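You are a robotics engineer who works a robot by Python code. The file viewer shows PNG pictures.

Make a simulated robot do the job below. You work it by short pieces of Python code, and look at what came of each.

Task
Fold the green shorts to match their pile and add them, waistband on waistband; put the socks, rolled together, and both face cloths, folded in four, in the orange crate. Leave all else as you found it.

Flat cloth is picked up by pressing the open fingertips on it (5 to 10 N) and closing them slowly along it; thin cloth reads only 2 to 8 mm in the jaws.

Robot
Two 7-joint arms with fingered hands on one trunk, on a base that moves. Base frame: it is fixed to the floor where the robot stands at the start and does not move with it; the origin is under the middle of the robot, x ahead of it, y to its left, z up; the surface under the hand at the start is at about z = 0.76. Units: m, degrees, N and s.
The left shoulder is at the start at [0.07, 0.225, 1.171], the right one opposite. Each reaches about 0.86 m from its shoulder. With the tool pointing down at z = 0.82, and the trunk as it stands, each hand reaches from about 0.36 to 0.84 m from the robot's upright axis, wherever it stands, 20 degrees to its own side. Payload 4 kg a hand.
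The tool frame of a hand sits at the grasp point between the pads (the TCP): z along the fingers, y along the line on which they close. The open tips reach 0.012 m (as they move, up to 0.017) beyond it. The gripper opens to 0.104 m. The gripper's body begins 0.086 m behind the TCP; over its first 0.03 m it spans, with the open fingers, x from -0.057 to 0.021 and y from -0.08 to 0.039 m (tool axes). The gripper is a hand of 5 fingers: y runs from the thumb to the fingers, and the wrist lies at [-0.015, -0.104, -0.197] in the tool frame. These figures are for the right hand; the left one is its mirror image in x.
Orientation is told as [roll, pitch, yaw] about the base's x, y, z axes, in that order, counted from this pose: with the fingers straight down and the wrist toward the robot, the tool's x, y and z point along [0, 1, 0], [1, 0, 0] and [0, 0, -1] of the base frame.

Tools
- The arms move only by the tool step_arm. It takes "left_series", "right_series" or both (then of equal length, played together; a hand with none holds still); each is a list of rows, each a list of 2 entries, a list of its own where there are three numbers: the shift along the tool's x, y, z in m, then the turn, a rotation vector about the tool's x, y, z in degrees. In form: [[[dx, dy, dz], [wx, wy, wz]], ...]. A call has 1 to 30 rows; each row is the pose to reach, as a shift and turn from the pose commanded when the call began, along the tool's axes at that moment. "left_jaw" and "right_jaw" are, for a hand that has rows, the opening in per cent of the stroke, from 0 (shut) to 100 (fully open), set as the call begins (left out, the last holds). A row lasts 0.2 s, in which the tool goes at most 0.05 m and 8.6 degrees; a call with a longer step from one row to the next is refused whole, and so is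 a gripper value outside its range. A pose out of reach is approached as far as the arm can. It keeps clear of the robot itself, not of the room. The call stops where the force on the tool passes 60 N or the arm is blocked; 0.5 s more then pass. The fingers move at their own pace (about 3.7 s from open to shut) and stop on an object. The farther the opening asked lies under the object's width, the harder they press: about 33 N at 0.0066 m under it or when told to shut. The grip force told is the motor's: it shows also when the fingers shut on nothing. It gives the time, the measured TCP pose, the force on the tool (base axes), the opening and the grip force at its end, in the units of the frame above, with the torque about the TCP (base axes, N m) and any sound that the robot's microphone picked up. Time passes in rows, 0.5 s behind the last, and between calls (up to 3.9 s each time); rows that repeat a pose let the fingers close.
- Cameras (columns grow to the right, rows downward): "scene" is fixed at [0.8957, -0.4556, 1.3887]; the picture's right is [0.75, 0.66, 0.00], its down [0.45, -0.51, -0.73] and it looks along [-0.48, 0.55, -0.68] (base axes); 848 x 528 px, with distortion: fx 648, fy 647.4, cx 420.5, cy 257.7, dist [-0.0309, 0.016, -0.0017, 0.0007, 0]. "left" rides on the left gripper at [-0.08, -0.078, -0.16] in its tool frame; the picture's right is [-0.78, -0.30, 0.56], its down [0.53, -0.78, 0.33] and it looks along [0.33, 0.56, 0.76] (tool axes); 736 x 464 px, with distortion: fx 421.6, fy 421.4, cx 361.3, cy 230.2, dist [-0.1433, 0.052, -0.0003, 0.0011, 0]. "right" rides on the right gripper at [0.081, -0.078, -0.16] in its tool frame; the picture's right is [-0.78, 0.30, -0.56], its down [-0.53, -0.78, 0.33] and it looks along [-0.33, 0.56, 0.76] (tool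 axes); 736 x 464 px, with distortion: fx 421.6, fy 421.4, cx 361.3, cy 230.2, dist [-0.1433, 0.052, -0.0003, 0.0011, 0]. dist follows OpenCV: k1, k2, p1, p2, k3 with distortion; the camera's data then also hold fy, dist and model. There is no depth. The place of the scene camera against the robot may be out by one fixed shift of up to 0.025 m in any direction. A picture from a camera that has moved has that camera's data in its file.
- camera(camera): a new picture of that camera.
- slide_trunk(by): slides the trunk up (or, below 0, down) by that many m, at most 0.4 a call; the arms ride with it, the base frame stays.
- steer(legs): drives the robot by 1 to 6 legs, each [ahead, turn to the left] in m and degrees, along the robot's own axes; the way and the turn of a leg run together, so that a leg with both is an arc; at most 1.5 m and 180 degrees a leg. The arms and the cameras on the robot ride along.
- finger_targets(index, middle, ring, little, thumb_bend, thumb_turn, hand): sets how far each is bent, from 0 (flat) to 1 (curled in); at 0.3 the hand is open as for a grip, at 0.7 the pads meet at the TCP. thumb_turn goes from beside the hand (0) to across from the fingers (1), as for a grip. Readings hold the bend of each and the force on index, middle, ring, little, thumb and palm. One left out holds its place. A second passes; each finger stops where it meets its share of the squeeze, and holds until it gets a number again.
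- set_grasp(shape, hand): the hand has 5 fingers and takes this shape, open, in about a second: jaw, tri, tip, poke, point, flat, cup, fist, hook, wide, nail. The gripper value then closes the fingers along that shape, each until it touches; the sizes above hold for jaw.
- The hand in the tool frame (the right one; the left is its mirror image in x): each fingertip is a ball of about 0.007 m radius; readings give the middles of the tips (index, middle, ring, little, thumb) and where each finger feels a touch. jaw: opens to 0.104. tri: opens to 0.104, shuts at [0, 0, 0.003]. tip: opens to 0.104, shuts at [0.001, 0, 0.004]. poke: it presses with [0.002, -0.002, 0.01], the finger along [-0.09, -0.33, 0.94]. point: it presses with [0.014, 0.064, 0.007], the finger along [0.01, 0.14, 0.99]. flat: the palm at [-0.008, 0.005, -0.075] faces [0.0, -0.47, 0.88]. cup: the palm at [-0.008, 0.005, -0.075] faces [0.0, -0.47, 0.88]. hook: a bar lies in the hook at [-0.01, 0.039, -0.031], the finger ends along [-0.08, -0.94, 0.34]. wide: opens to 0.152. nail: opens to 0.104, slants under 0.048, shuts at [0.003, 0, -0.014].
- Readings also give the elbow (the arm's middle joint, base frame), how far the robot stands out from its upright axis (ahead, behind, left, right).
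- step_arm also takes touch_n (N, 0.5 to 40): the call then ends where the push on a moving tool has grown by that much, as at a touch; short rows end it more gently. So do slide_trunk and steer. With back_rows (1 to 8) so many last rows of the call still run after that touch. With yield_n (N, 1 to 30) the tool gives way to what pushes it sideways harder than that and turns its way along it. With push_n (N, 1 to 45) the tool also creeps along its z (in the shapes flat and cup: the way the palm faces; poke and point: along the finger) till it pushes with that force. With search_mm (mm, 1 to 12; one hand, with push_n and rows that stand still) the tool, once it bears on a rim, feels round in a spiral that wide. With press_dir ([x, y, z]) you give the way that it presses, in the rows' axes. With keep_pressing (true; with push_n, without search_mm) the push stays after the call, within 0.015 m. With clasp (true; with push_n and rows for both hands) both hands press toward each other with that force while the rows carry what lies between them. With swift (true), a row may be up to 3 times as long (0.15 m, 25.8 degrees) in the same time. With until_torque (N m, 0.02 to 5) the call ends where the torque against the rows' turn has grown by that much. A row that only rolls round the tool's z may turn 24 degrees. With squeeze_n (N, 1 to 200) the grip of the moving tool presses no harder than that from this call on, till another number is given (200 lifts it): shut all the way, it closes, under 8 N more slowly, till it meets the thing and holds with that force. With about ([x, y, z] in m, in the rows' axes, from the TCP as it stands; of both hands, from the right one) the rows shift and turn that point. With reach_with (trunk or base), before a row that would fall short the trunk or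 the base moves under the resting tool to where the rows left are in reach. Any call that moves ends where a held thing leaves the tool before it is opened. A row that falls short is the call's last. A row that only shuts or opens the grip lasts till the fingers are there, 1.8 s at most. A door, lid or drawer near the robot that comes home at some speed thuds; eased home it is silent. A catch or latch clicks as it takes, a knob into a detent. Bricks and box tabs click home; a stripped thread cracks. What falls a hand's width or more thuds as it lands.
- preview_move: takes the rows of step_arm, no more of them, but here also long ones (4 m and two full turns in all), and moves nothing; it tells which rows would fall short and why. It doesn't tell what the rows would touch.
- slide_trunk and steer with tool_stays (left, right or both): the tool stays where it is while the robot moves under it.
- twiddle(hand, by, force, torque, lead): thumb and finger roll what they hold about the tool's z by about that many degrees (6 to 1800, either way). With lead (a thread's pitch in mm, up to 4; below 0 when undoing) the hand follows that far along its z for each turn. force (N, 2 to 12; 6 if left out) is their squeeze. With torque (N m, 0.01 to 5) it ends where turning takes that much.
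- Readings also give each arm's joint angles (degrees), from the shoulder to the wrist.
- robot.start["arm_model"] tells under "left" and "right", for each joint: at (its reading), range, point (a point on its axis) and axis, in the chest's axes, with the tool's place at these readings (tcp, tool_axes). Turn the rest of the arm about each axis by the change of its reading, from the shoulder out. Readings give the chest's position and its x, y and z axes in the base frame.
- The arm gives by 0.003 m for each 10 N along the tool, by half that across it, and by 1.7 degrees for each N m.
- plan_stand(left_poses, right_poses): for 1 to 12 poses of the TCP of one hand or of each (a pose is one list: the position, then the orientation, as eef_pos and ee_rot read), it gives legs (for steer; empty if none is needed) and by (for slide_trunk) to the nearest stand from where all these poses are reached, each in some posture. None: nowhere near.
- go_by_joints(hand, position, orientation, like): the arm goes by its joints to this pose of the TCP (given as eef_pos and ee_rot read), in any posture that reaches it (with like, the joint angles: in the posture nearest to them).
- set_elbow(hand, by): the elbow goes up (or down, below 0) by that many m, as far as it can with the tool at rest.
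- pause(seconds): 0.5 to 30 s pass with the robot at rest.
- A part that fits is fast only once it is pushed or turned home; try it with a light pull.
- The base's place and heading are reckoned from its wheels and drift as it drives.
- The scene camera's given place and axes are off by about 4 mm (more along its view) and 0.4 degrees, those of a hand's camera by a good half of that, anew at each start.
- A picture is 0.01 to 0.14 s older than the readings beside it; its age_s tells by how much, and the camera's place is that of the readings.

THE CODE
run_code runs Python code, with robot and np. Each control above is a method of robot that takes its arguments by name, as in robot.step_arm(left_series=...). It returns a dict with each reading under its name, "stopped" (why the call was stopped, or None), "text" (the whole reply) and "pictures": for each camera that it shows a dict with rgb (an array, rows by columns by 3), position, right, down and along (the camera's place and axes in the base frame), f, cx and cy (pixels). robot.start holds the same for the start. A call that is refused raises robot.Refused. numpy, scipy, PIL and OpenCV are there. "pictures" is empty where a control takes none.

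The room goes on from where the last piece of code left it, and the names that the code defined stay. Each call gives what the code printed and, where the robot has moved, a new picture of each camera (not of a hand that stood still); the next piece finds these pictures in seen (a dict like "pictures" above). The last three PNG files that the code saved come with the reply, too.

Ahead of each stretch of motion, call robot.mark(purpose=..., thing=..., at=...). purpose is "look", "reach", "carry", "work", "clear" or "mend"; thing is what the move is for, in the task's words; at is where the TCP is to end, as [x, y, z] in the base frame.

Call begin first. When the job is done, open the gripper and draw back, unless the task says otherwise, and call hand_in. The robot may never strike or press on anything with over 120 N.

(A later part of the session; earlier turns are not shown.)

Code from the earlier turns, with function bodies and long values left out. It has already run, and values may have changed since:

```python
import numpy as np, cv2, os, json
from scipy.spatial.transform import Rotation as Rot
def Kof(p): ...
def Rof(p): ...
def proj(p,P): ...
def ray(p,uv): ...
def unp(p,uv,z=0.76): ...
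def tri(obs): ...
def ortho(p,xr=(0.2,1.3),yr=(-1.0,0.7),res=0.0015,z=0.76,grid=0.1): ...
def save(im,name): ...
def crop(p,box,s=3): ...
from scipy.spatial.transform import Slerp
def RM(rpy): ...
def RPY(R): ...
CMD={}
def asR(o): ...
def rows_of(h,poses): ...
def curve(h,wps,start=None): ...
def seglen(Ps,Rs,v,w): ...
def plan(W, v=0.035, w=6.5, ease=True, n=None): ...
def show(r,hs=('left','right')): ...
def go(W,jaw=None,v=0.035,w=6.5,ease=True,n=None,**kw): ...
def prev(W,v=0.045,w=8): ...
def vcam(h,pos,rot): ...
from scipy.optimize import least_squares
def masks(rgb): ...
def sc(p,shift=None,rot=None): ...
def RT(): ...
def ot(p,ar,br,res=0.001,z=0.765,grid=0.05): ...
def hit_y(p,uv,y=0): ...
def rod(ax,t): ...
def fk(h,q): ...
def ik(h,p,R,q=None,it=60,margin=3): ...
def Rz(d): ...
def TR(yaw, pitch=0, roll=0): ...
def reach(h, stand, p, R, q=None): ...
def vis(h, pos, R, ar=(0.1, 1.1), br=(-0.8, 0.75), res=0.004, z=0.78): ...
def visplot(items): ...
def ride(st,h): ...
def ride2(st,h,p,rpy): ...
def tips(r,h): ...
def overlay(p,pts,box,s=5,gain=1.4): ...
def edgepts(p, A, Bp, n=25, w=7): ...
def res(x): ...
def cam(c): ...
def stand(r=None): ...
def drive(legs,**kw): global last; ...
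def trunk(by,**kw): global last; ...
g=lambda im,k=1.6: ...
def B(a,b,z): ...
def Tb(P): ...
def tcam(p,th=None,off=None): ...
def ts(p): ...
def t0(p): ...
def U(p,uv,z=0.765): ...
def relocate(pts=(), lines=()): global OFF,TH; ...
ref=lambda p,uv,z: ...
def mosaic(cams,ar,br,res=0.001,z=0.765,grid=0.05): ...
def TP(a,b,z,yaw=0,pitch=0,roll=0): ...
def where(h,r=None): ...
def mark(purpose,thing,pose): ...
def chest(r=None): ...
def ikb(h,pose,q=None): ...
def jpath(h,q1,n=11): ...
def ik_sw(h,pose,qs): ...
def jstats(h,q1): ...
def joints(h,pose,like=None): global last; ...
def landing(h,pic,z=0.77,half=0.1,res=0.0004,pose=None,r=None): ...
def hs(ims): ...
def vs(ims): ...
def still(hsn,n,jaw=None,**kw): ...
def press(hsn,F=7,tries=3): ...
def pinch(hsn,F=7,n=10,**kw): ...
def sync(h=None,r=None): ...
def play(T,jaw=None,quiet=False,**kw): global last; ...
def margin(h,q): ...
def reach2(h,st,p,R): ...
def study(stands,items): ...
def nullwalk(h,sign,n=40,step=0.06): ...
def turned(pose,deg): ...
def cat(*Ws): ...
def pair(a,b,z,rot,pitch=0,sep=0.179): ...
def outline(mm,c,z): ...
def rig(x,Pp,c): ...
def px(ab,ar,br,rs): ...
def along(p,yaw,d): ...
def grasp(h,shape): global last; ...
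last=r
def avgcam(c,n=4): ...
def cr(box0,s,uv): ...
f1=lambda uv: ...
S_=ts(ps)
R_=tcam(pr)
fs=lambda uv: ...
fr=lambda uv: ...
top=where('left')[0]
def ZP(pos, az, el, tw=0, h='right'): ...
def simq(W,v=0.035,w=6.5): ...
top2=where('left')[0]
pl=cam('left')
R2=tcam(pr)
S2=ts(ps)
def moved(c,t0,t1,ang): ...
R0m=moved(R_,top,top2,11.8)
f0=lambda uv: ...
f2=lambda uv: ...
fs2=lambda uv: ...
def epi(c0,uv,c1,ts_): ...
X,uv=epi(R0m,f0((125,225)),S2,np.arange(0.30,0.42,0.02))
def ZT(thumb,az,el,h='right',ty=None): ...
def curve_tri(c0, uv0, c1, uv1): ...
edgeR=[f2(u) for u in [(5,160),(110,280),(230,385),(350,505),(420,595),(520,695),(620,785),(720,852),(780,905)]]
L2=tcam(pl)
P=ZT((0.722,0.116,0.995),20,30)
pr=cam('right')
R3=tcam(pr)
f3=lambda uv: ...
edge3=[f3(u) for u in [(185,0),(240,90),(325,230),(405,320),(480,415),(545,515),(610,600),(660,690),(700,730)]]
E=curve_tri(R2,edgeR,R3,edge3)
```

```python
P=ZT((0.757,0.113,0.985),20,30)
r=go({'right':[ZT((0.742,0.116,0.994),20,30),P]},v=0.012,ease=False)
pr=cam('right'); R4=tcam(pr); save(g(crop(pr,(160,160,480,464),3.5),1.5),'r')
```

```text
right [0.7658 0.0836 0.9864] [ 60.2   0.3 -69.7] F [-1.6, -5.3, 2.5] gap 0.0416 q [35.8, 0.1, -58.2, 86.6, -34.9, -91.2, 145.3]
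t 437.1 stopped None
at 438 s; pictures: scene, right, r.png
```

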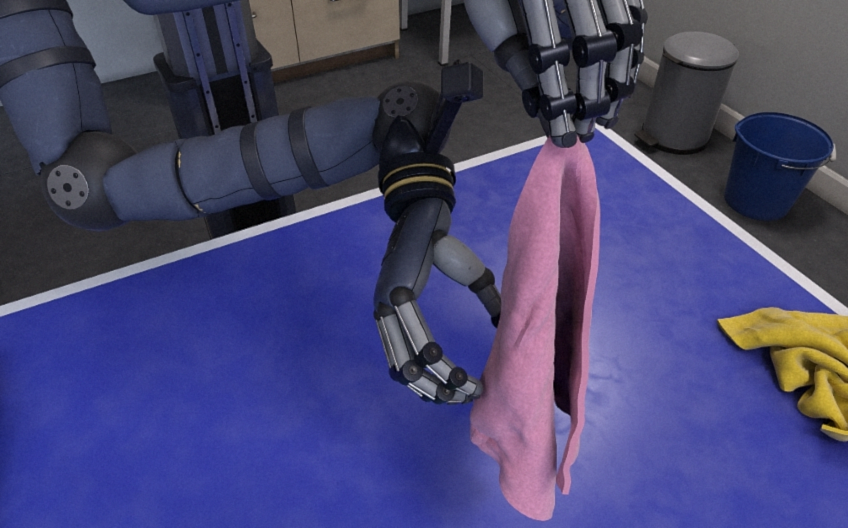

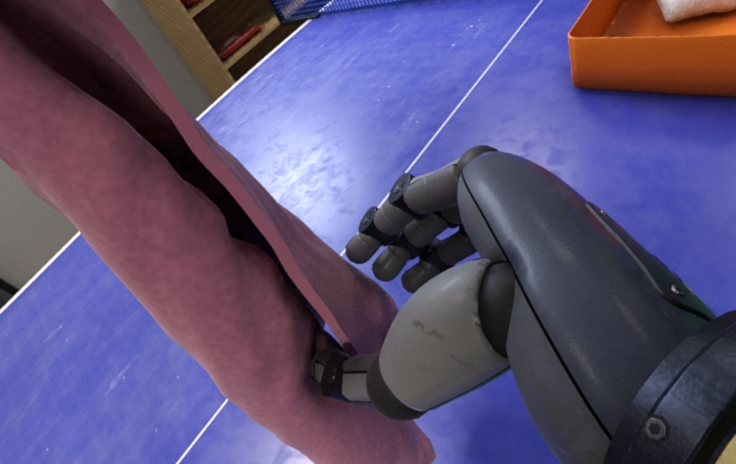

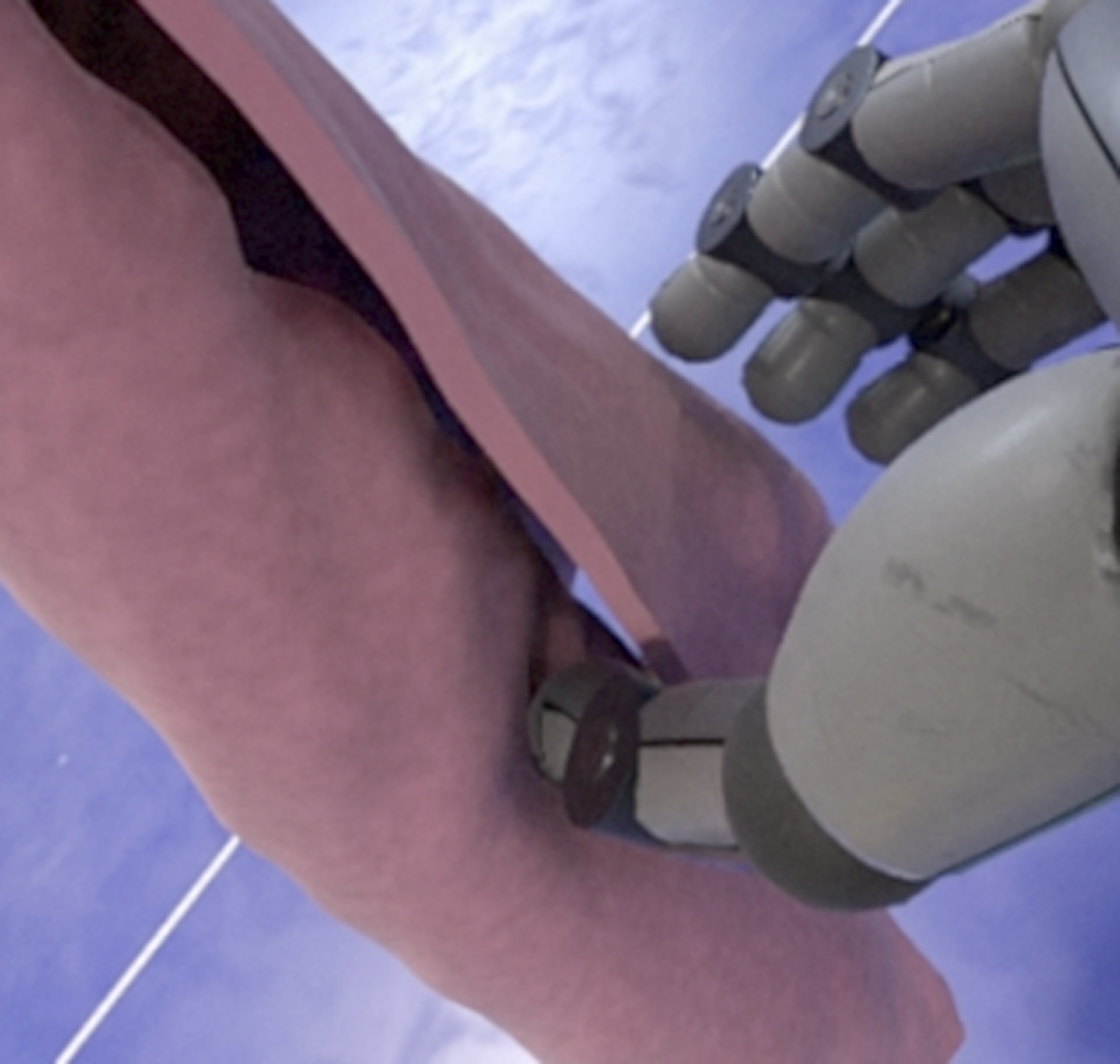

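```python
ps=cam('scene'); S4=ts(ps); pr=cam('right'); R4=tcam(pr)
f4=lambda uv: cr((160,160),3.5,uv)
edge4=np.array([f4(u) for u in [(180,0),(290,150),(400,290),(470,400),(560,520),(650,650),(675,680)]])
D4=np.concatenate([np.linspace(edge4[i],edge4[i+1],40) for i in range(len(edge4)-1)])
kink=np.array([0.7668,0.0588,0.9286]); farc=np.array([0.8557,0.0903,0.9472])
save(crop(ps,(440,330,600,528),5),'s')
def res(x):
    Rr=Rot.from_rotvec(x).as_matrix(); T=lambda X:(X-top2)@Rr.T+top2
    uv=proj(R4,T(E[3:7,:3])); d=np.linalg.norm(uv[:,None]-D4[None],axis=2).min(1)
    return np.r_[d/3,(proj(S4,T(kink[None]))[0]-[471,440]),(proj(S4,T(farc[None]))[0]-[566,494])/2]
o=least_squares(res,np.zeros(3)+1e-3); print(np.degrees(o.x),o.fun.round(1))
Rr=Rot.from_rotvec(o.x).as_matrix(); print(((np.vstack([E[3:7,:3],[0.747,0.111,0.933],kink])-top2)@Rr.T+top2).round(3)); print(Tb(tips(last,'right')).round(3))
```

```text
[ 0.1109 -3.4275  0.4922] [ 0.6  0.2  0.2  2.1 -2.5 -1.8  4.2  3.2]
[[0.756 0.093 1.054]
 [0.752 0.097 1.039]
 [0.749 0.099 1.018]
 [0.753 0.104 0.99 ]
 [0.762 0.111 0.932]
 [0.783 0.059 0.929]]
[[0.782 0.059 0.989]
 [0.773 0.056 0.974]
 [0.763 0.052 0.962]
 [0.746 0.044 0.955]
 [0.758 0.113 0.985]]
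at 438 s; pictures: s.png
```

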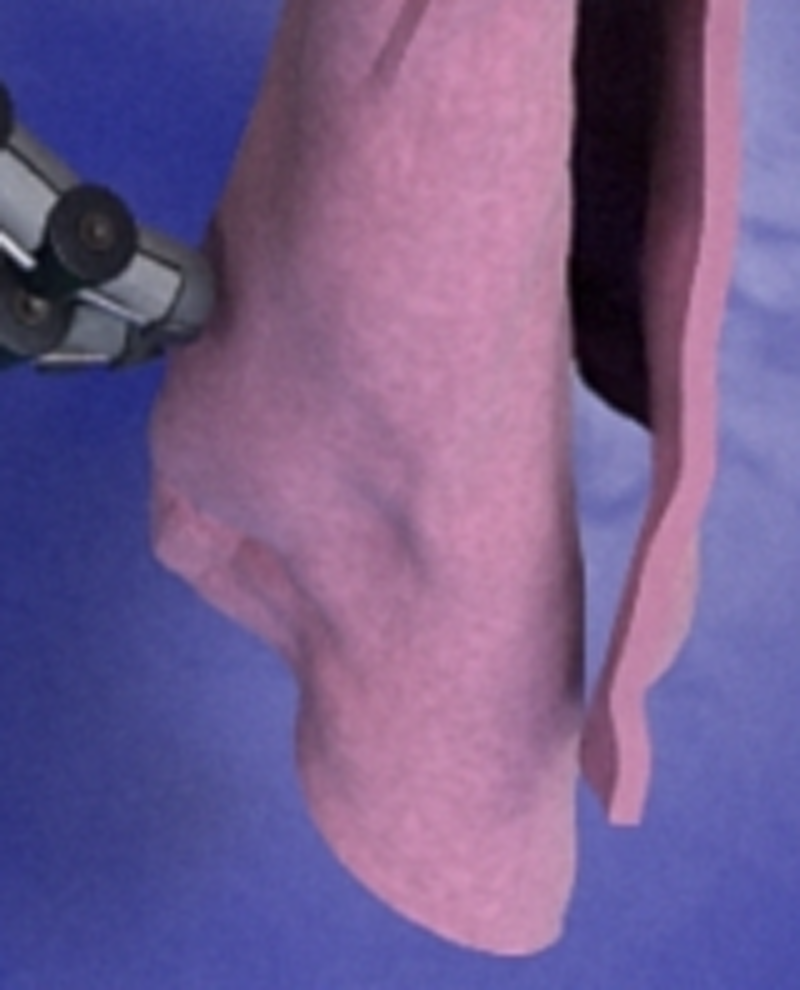

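```python
r=go({'right':[ZT((0.769,0.100,0.976),20,30,ty=-0.027),ZT((0.766,0.091,0.960),20,30,ty=-0.019)]},jaw={'right':22},n=5,ease=False)
pr=cam('right'); R5=tcam(pr); save(g(crop(pr,(160,160,480,464),3.5),1.5),'r'); print(Tb(tips(last,'right')).round(3))
```

```text
right [0.7691 0.0716 0.9628] [ 60.2  -0.5 -70.2] F [-1.9, -2.7, 3.3] gap 0.0146 q [34.2, 1.3, -58.3, 84.4, -36.3, -88.5, 147.5]
t 439.7 stopped None
[[0.778 0.062 0.967]
 [0.768 0.059 0.952]
 [0.761 0.057 0.939]
 [0.744 0.048 0.932]
 [0.768 0.074 0.963]]
at 441 s; pictures: scene, right, r.png
```

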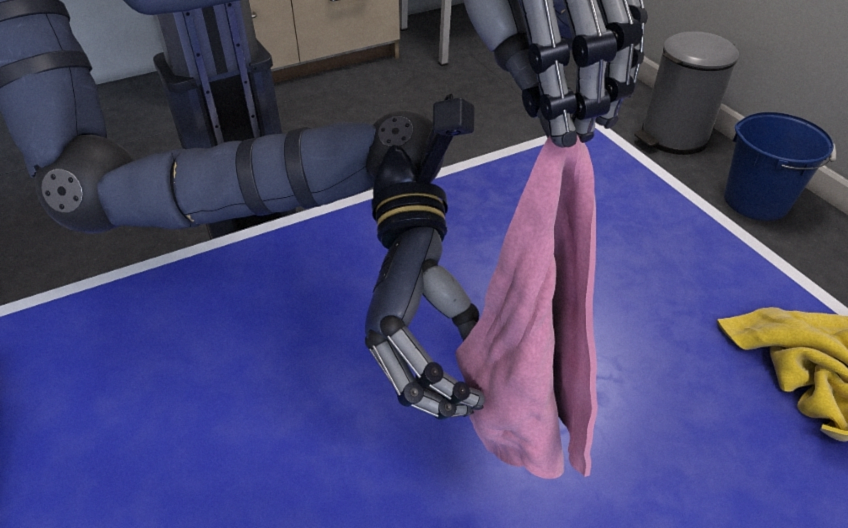

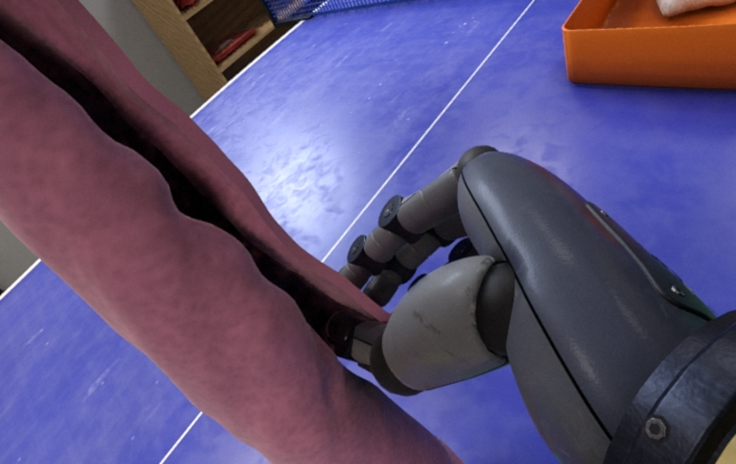

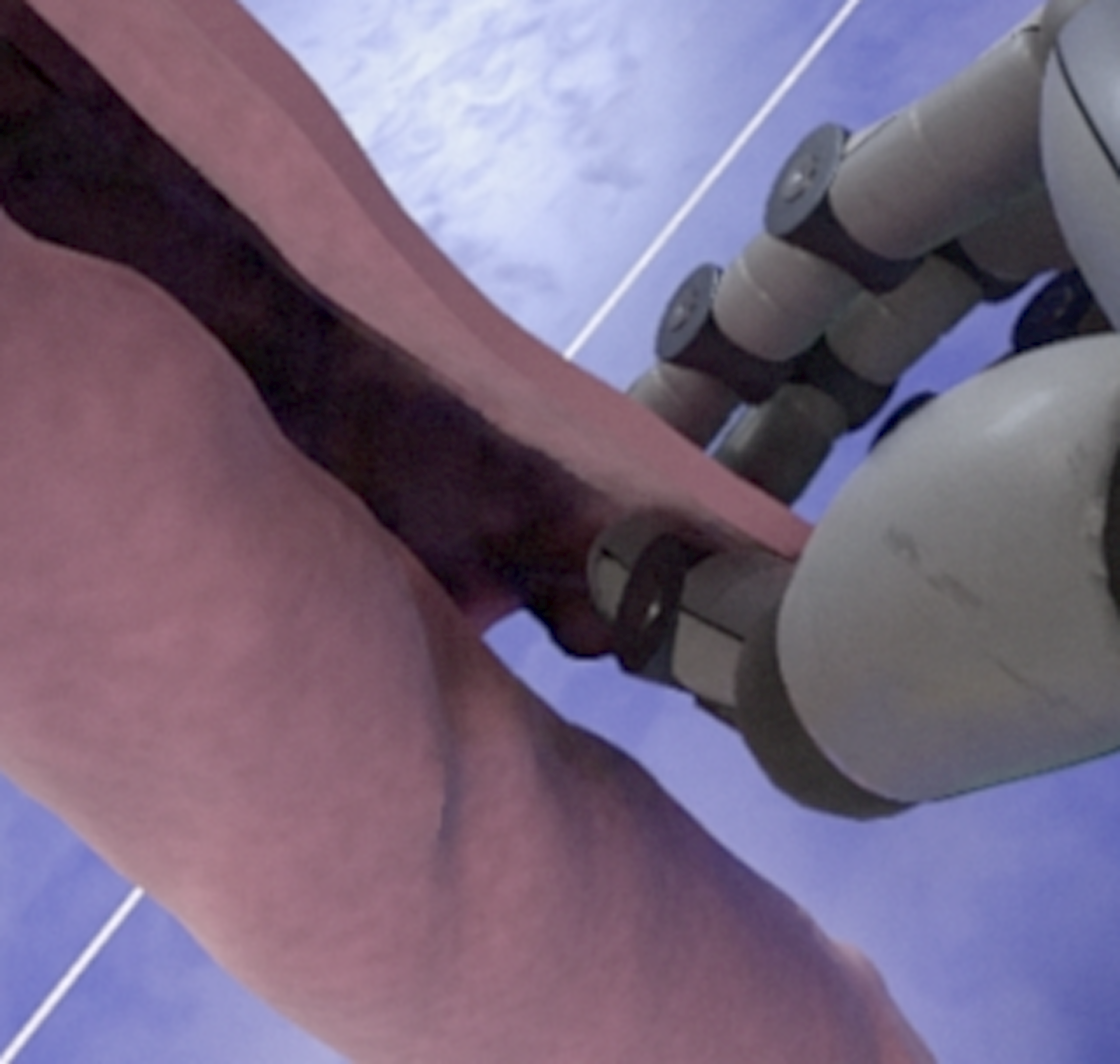

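```python
ps=cam('scene'); S5=ts(ps); save(crop(ps,(380,260,620,500),4),'s')
for k in ('right_finger_gap','right_finger_force','right_finger forces','right_bend','right_fingertips'): print(k,last[k])
print(proj(S5,Tb(tips(last,'right'))).round(0))
```

```text
right_finger_gap 0.0146
right_finger_force 5.0
right_finger forces [0.1, 0.1, 0.0, 0.0, 0.1, 0.0]
right_bend [0.67, 0.67, 0.67, 0.67, 0.66, 1.0]
right_fingertips [[0.0059, 0.0119, 0.0029], [-0.012, 0.0117, 0.001], [-0.0275, 0.0109, 0.0009], [-0.0428, 0.013, -0.0118], [0.0004, -0.003, -0.0005]]
[[471. 405.]
 [460. 408.]
 [452. 411.]
 [433. 404.]
 [478. 391.]]
at 446 s; pictures: s.png
```

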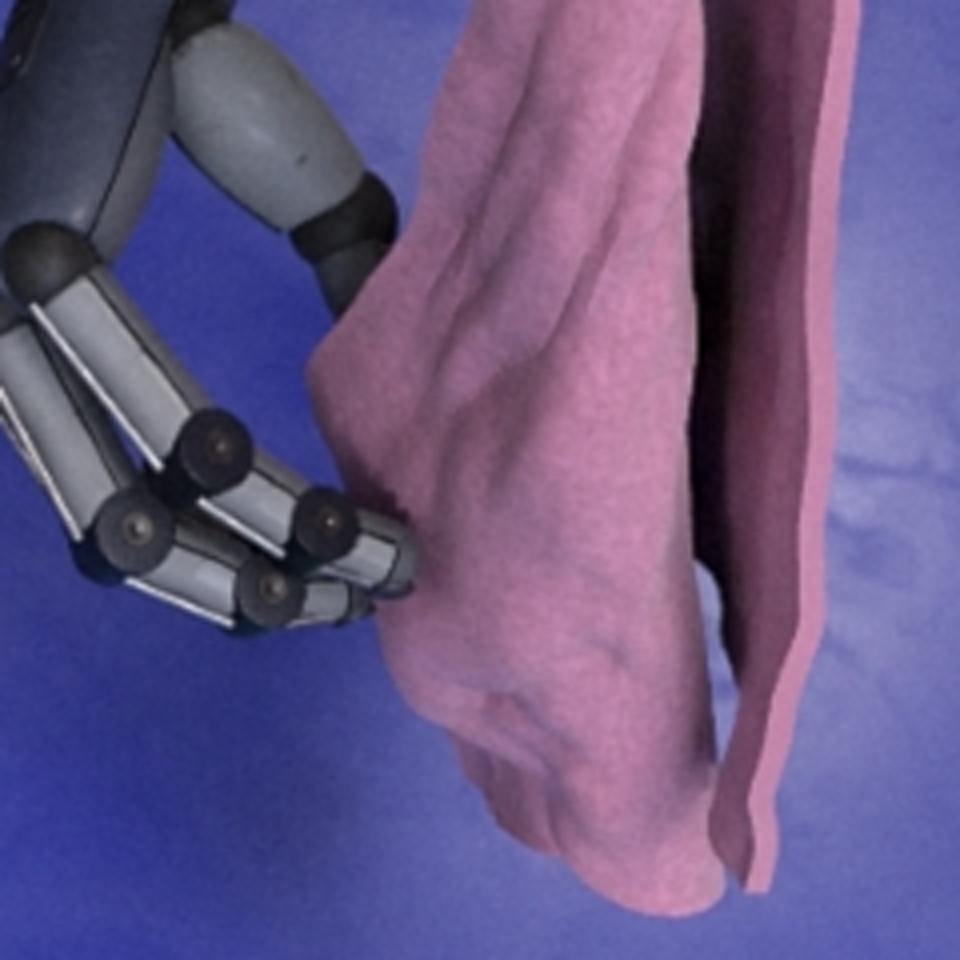

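```python
mark('work','pink face cloth',TP(0.76,0.03,1.07))
r=still(['right'],3,jaw={'right':0})
print(last['right_finger_force'],last['right_fingertips'])
WL=[TP(0.775,0.205,1.15,-8,35),TP(0.775,0.265,1.07,-10,20)]
Rm=Slerp([0,1],Rot.from_matrix([CMD['right'][1],TP(0,0,0,10,20)[1]]))(0.5).as_matrix()
WR=[(B(0.775,0.030,1.01),Rm),TP(0.775,0.03,1.07,10,20)]
T=plan({'left':WL,'right':WR},0.03,7)
print([round(np.linalg.norm(a_[0]-b_[0]),3) for a_,b_ in zip(T['left'],T['right'])])
camL=lambda P:P[0]+P[1]@np.array([-0.08,-0.078,-0.16]); camR=lambda P:P[0]+P[1]@np.array([0.081,-0.078,-0.16])
print([round(np.linalg.norm(camL(a_)-camR(b_)),3) for a_,b_ in zip(T['left'],T['right'])])
simq({'left':WL,'right':WR},0.03,7)
r=prev({'left':WL,'right':WR})
```

```text
right [0.7684 0.0722 0.9626] [ 60.1  -0.4 -70.2] F [-1.5, -1.5, 3.0] gap 0.0024 q [34.1, 1.2, -58.3, 84.4, -36.3, -88.6, 147.5]
t 447.2 stopped None
33.0 [[0.007, 0.0087, 0.0036], [-0.0114, 0.0045, 0.0023], [-0.0286, 0.0031, 0.001], [-0.043, 0.0052, -0.0115], [0.0009, -0.0036, 0.0]]
[np.float64(0.228), np.float64(0.225), np.float64(0.224), np.float64(0.223), np.float64(0.224), np.float64(0.224), np.float64(0.225), np.float64(0.223), np.float64(0.223), np.float64(0.222), np.float64(0.223), np.float64(0.225), np.float64(0.229), np.float64(0.233), np.float64(0.235)]
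[np.float64(0.163), np.float64(0.152), np.float64(0.14), np.float64(0.13), np.float64(0.123), np.float64(0.119), np.float64(0.116), np.float64(0.113), np.float64(0.111), np.float64(0.11), np.float64(0.109), np.float64(0.111), np.float64(0.114), np.float64(0.118), np.float64(0.121)]
left 0 [0.771 0.116 1.188] [ 54.  19. -48. 113.  -3. -78.  49.] 0.0
left 3 [0.773 0.159 1.175] [ 52.  26. -44. 114.   6. -74.  46.] 0.0
left 6 [0.775 0.199 1.154] [ 50.  33. -41. 114.  14. -68.  43.] 0.0
left 9 [0.775 0.231 1.126] [ 49.  38. -40. 111.  23. -66.  39.] 0.0
left 12 [0.775 0.257 1.086] [ 48.  41. -41. 107.  31. -64.  35.] 0.0
left 14 [0.775 0.265 1.07 ] [ 48.  41. -41. 105.  33. -64.  33.] 0.0
right 0 [0.769 0.069 0.965] [ 34.   2. -58.  86. -35. -88. 145.] 0.0
right 3 [0.773 0.045 0.983] [ 38.  12. -60.  95. -27. -85. 127.] 0.0
right 6 [0.775 0.03  1.006] [ 44.  20. -62. 101. -15. -81. 108.] 0.0
right 9 [0.775 0.03  1.031] [ 52.  24. -64. 104.  -1. -78.  89.] 0.0
right 12 [0.775 0.03  1.059] [ 61.  26. -66. 104.  14. -76.  69.] 0.0
right 14 [0.775 0.03  1.07 ] [ 65.  27. -67. 103.  20. -76.  62.] 0.0
every row is in reach
left fingertips at the last pose, as now bent (base frame): [[0.84, -0.016, 1.067], [0.843, 0.0, 1.067], [0.848, 0.019, 1.07], [0.854, 0.033, 1.082], [0.832, -0.006, 1.066]]
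right fingertips at the last pose, as now bent (base frame): [[0.767, -0.223, 1.069], [0.761, -0.24, 1.07], [0.755, -0.256, 1.07], [0.75, -0.27, 1.083], [0.755, -0.227, 1.068]]
at 448 s; pictures: scene, right
```

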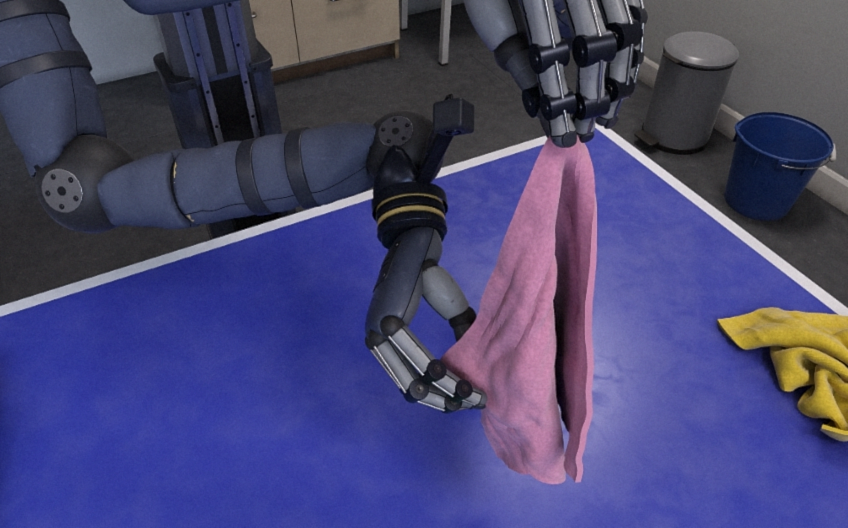

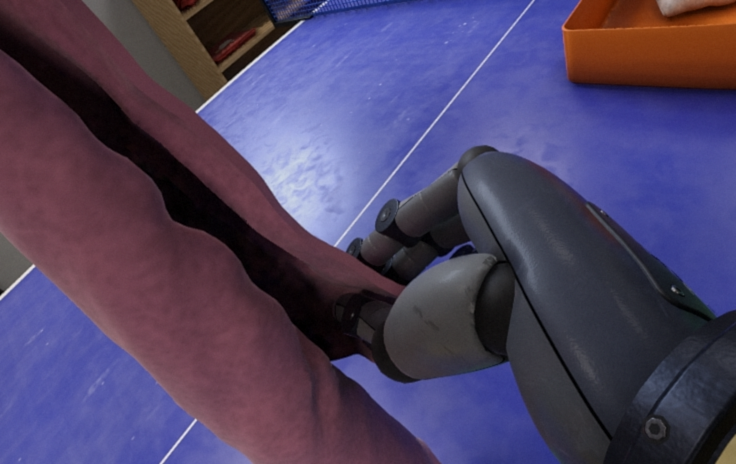

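```python
r=go({'left':WL,'right':WR},v=0.03,w=7)
ps=cam('scene')
```

```text
left [0.7749 0.2637 1.07  ] [ -0.1 -20.1  -9.9] F [-0.9, -1.4, 1.0] gap 0.0 q [47.6, 41.0, -41.3, 105.3, 32.6, -63.9, 33.6]
right [0.7753 0.0306 1.0699] [  0.3 -19.8  10.2] F [1.5, -0.5, 0.1] gap 0.0003 q [65.7, 27.0, -68.3, 102.8, 21.2, -75.1, 62.2]
t 451.1 stopped None
at 452 s; pictures: scene, right, left
```

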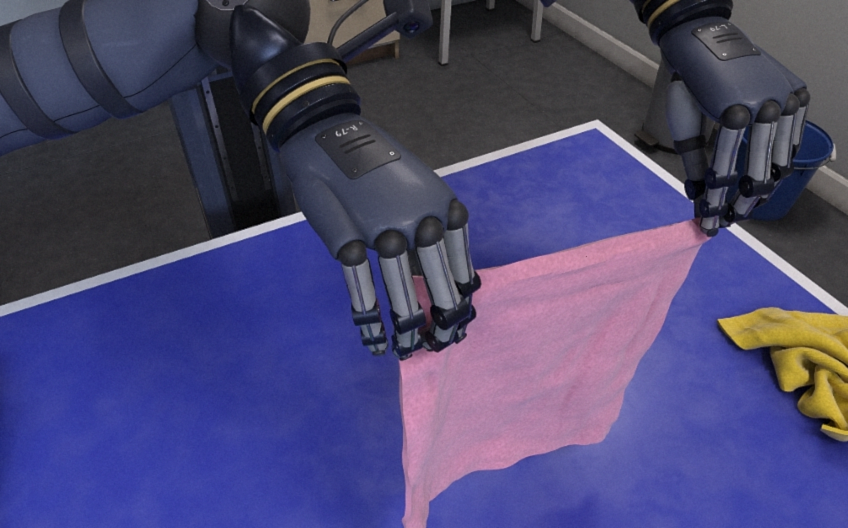

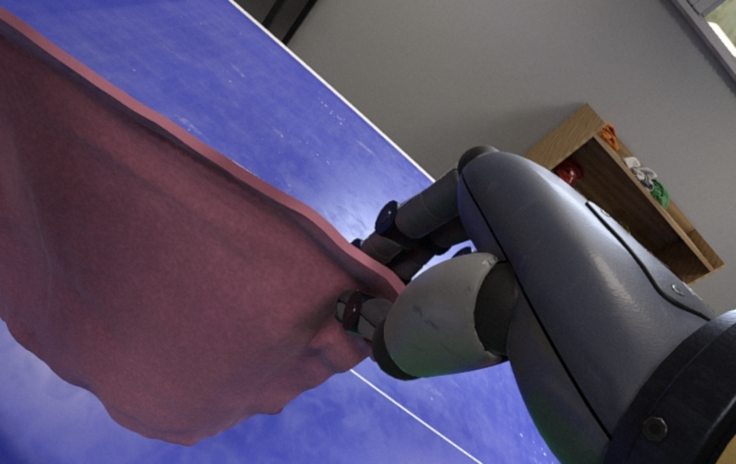

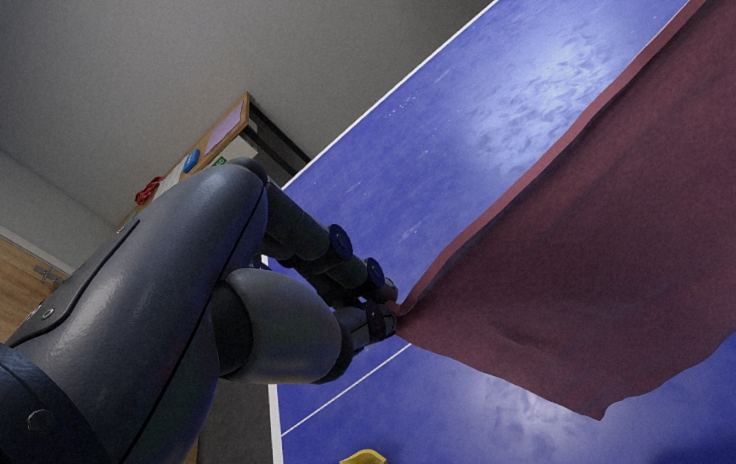

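```python
ps=cam('scene'); pl=cam('left'); pr=cam('right')
S_=ts(ps); L_=tcam(pl); R_=tcam(pr)
save(crop(ps,(370,200,730,528),3),'s'); save(g(crop(pr,(0,200,420,464),2.5),1.6),'r'); save(g(crop(pl,(380,200,736,464),2.5),1.6),'l')
print('BL',tri([(S_,(603,441)),(L_,(603,420))]))
print('BR',tri([(S_,(410,527)),(R_,(192,445))]))
print('top right corner',unp(S_,(412,275),1.10))
```

```text
BL (array([0.7837, 0.2203, 0.7992]), [0.001, 0.001])
BR (array([0.7853, 0.011 , 0.823 ]), [0.0056, 0.0056])
top right corner [[0.7543 0.0272 1.1   ]]
at 453 s; pictures: s.png, r.png, l.png
```

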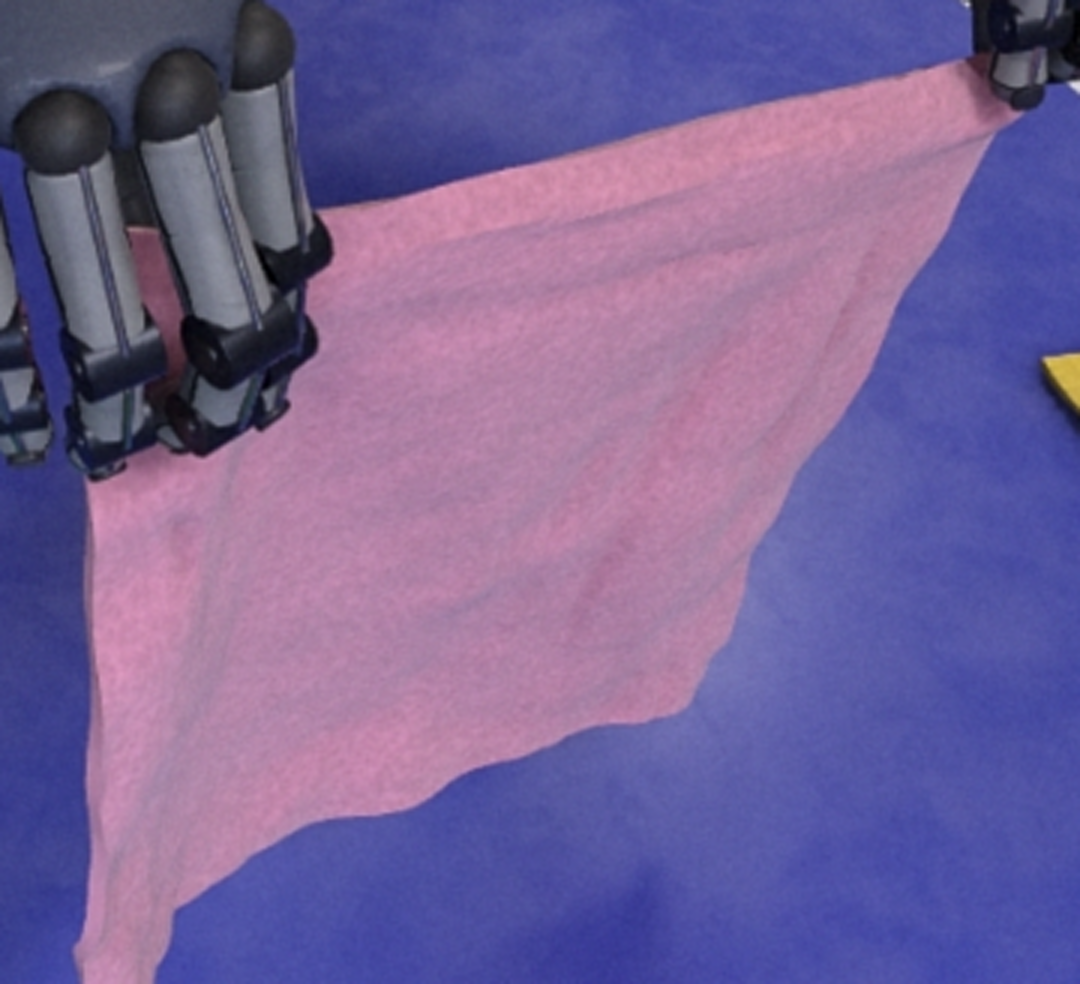

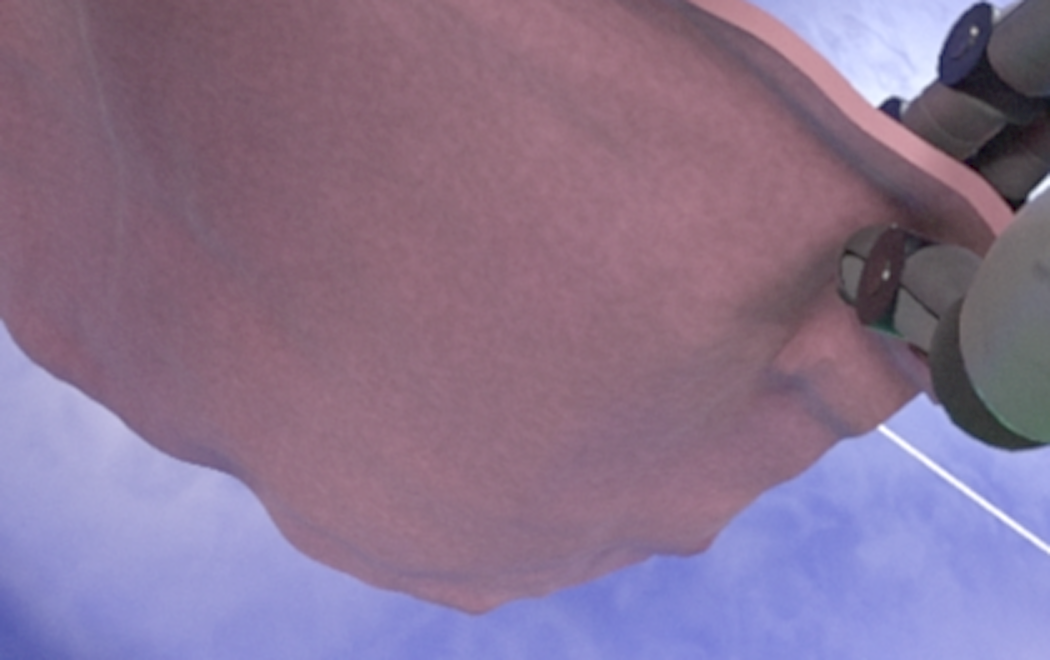

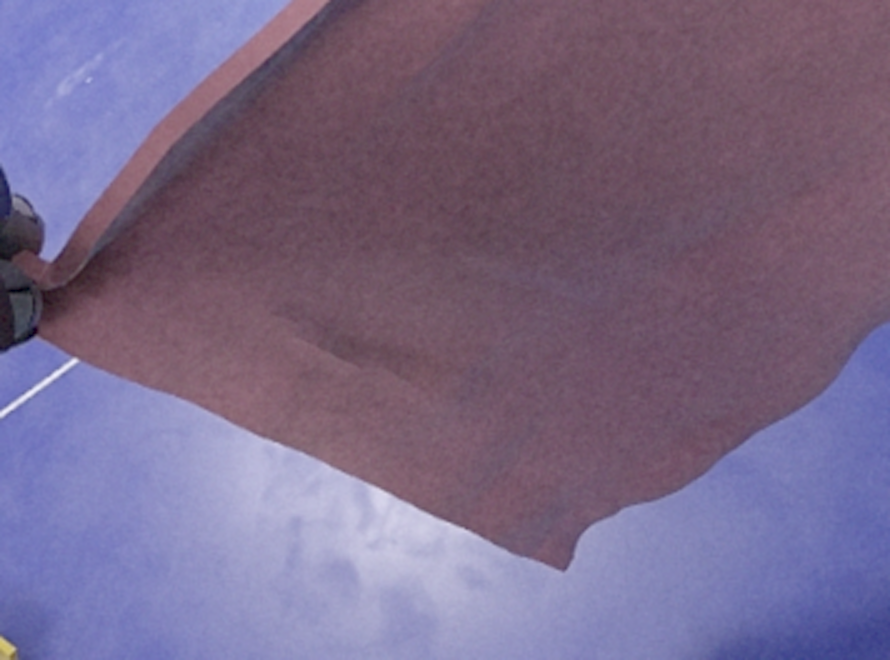

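```python
bl,br_=0.277,0.040
pts=[(0.79,1.04,18,90),(0.715,0.965,12,75),(0.62,0.885,5,48),(0.53,0.84,-2,22),(0.48,0.83,-5,17)]
WL=[TP(a_,bl,z_,-10,p_) for a_,z_,p_,t_ in pts]
WR=[TP(a_+0.030*np.cos(np.radians(t_)),br_,z_-0.030*np.sin(np.radians(t_)),10,p_) for a_,z_,p_,t_ in pts]
simq({'left':WL,'right':WR},0.025,6)
r=prev({'left':WL,'right':WR})
```

```text
left 0 [0.779 0.266 1.067] [ 48.  41. -41. 104.  33. -63.  33.] 0.0
left 3 [0.787 0.278 1.032] [ 47.  41. -43.  99.  34. -60.  30.] 0.0
left 6 [0.731 0.277 0.979] [ 38.  45. -43. 107.  31. -60.  35.] 0.0
left 9 [0.675 0.277 0.928] [ 29.  48. -44. 113.  27. -60.  40.] 0.0
left 12 [0.618 0.277 0.884] [ 21.  52. -45. 118.  23. -59.  44.] 0.0
left 15 [0.553 0.277 0.848] [ 13.  55. -47. 123.  19. -60.  48.] 0.0
left 18 [0.489 0.277 0.831] [  6.  59. -48. 129.  15. -61.  53.] 0.0
left 19 [0.48  0.277 0.83 ] [  5.  59. -48. 130.  14. -61.  53.] 0.0
right 0 [0.78  0.032 1.061] [ 65.  27. -69. 101.  21. -74.  62.] 0.0
right 3 [0.788 0.041 0.999] [ 61.  24. -71.  94.  17. -69.  63.] 0.0
right 6 [0.737 0.04  0.949] [ 56.  25. -74. 100.  14. -72.  67.] 0.0
right 9 [0.688 0.04  0.901] [ 50.  26. -77. 103.  12. -74.  70.] 0.0
right 12 [0.638 0.04  0.862] [ 46.  27. -79. 106.  10. -76.  73.] 0.0
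right 15 [0.579 0.04  0.835] [ 41.  27. -82. 111.   9. -80.  76.] 0.0
right 18 [0.517 0.04  0.822] [ 37.  27. -84. 116.   8. -86.  79.] 0.0
right 19 [0.509 0.04  0.821] [ 37.  27. -85. 117.   7. -86.  79.] 0.0
every row is in reach
left fingertips at the last pose, as now bent (base frame): [[0.564, 0.095, 0.823], [0.568, 0.111, 0.826], [0.574, 0.13, 0.83], [0.585, 0.141, 0.842], [0.557, 0.105, 0.827]]
right fingertips at the last pose, as now bent (base frame): [[0.519, -0.124, 0.815], [0.513, -0.14, 0.818], [0.506, -0.158, 0.82], [0.507, -0.173, 0.832], [0.508, -0.128, 0.821]]
at 453 s; pictures: scene
```

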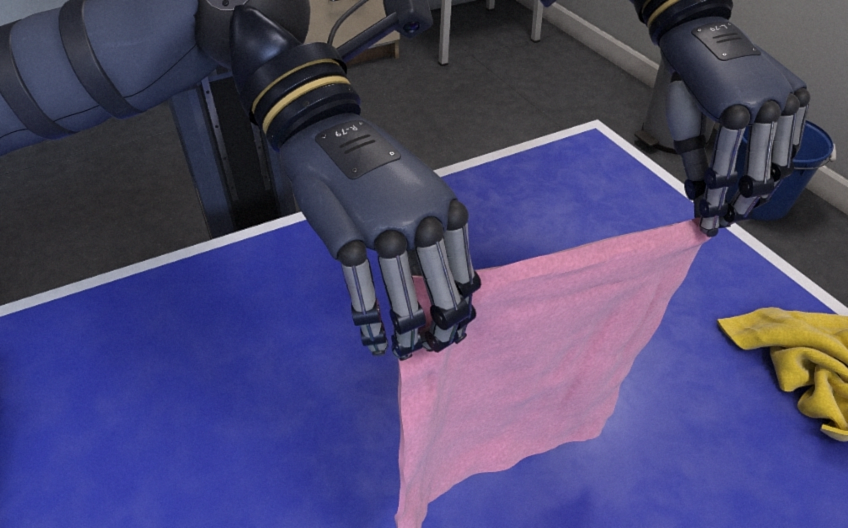

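```python
pts=[(0.768,1.035,18,90),(0.705,0.965,12,75),(0.615,0.885,5,48),(0.53,0.84,-2,22),(0.475,0.825,-5,15)]
WL=[TP(a_,bl,z_,-10,p_) for a_,z_,p_,t_ in pts]
WR=[TP(a_+0.030*np.cos(np.radians(t_)),br_,z_-0.030*np.sin(np.radians(t_)),10,p_) for a_,z_,p_,t_ in pts]
mark('work','pink face cloth',WL[-1])
r=go({'left':WL,'right':WR},v=0.025)
ps=cam('scene'); pl=cam('left'); pr=cam('right')
save(ortho(ts(ps),(0.40,0.82),(-0.06,0.38),0.0005,0.768,0.05),'o')
save(mosaic([('left',pl),('right',pr)],(0.40,0.82),(-0.06,0.38),0.0005,0.768),'m')
```

```text
left [0.4749 0.2757 0.8253] [ -0.4   4.6 -10. ] F [1.1, -3.6, 1.2] gap 0.0 q [3.8, 59.8, -49.4, 129.4, 12.1, -59.8, 55.1]
right [0.5046 0.0407 0.8167] [-0.1  4.7 10. ] F [2.1, 3.2, -0.4] gap 0.0003 q [35.7, 27.0, -85.3, 116.6, 6.0, -86.2, 79.5]
t 457.6 stopped None
at 460 s; pictures: scene, right, left, o.png, m.png
```

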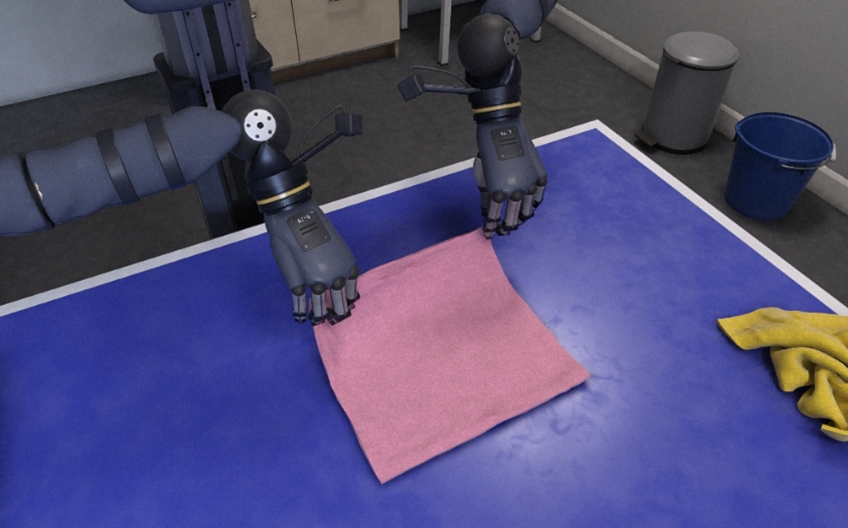

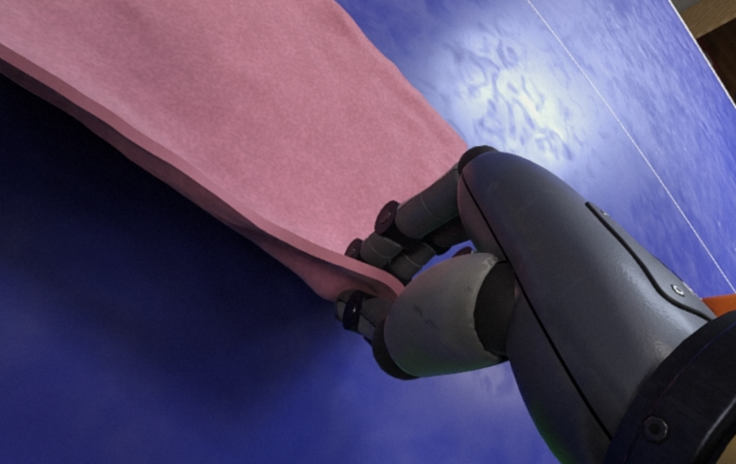

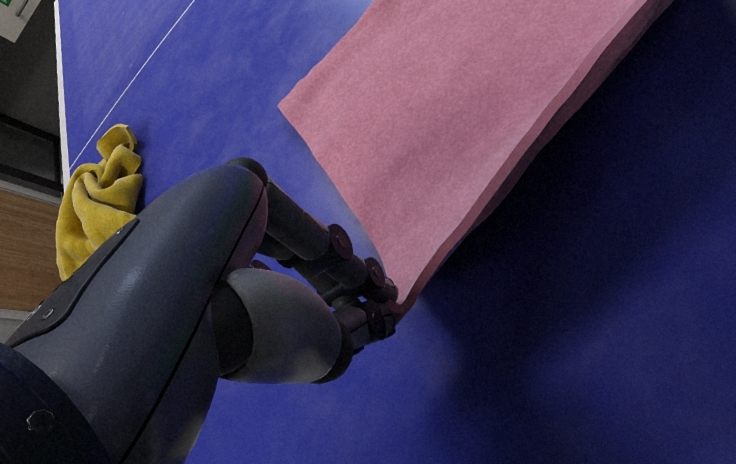

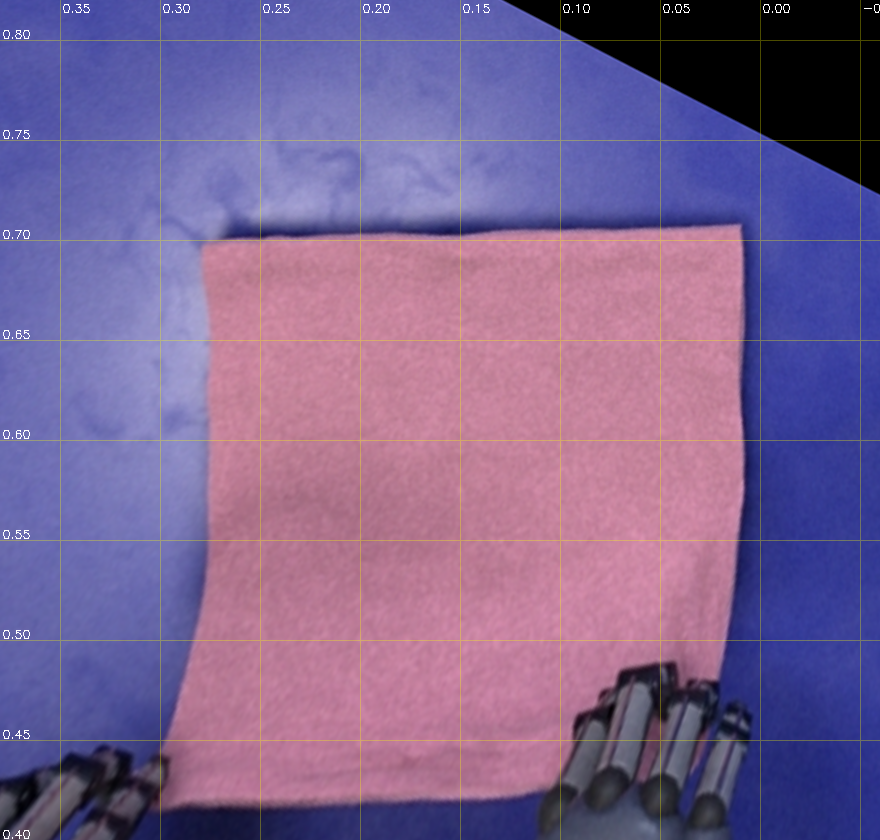

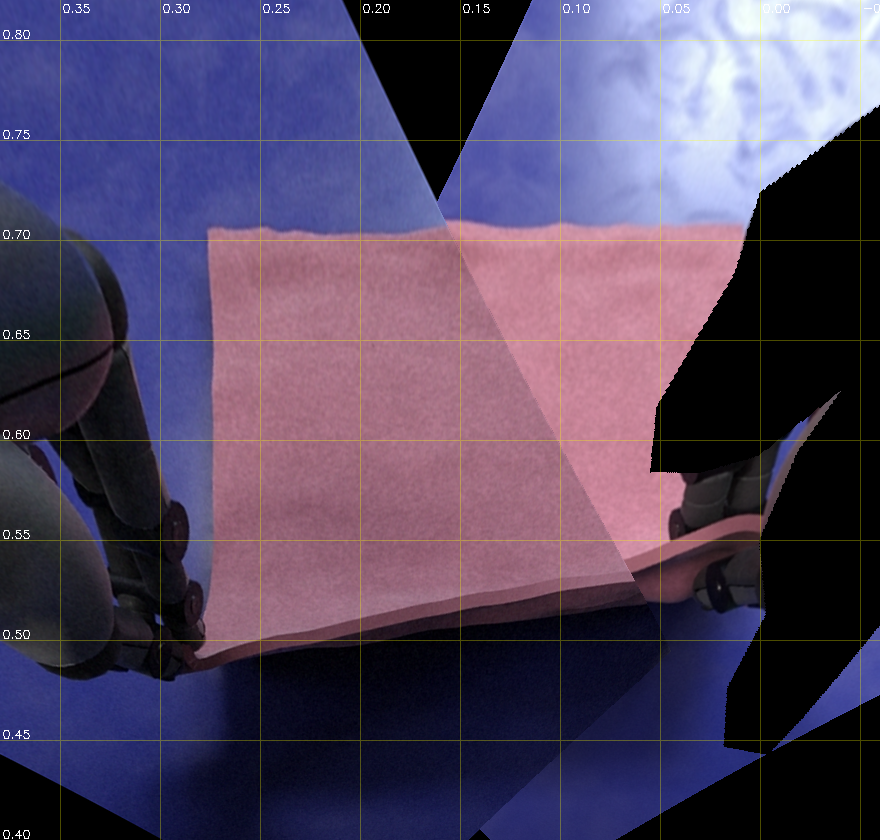

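```python
ptsL=[(0.515,0.862,-9),(0.575,0.878,-16),(0.640,0.846,-24),(0.689,0.793,-30)]
ptsR=[(0.525,0.838,-9),(0.572,0.850,-16),(0.622,0.828,-24),(0.663,0.793,-30)]
WL=[TP(a_,0.2745,z_,-10,p_) for a_,z_,p_ in ptsL]
WR=[TP(a_,0.038,z_,10,p_) for a_,z_,p_ in ptsR]
r=robot.preview_move(**{h+'_series':rows_of(h,W_) for h,W_ in (('left',WL),('right',WR))}); print(r['text'][:100])
if 'fall short' not in r['text']:
    mark('work','pink face cloth',WL[-1])
    r=go({'left':WL,'right':WR},v=0.02)
    ps=cam('scene'); pl=cam('left'); pr=cam('right')
    save(ortho(ts(ps),(0.48,0.80),(-0.06,0.38),0.0005,0.772,0.05),'o')
    save(mosaic([('left',pl),('right',pr)],(0.48,0.80),(-0.06,0.38),0.0005,0.772),'m')
```

```text
every row is in reach
left fingertips at the last pose, as now bent (base frame): [[0.757, 0.025, 0.
left [0.6888 0.275  0.7916] [ 0.  30.7 -9.9] F [-0.7, -4.1, 0.5] gap 0.0 q [44.9, 24.3, -52.4, 63.7, 46.2, -77.8, 15.6]
right [0.6635 0.0386 0.7932] [ 0.3 30.2 10.1] F [2.7, 3.8, -0.5] gap 0.0003 q [50.8, 11.5, -70.8, 66.0, 46.7, -77.5, 43.9]
t 468.6 stopped None
at 469 s; pictures: scene, right, left, o.png, m.png
```

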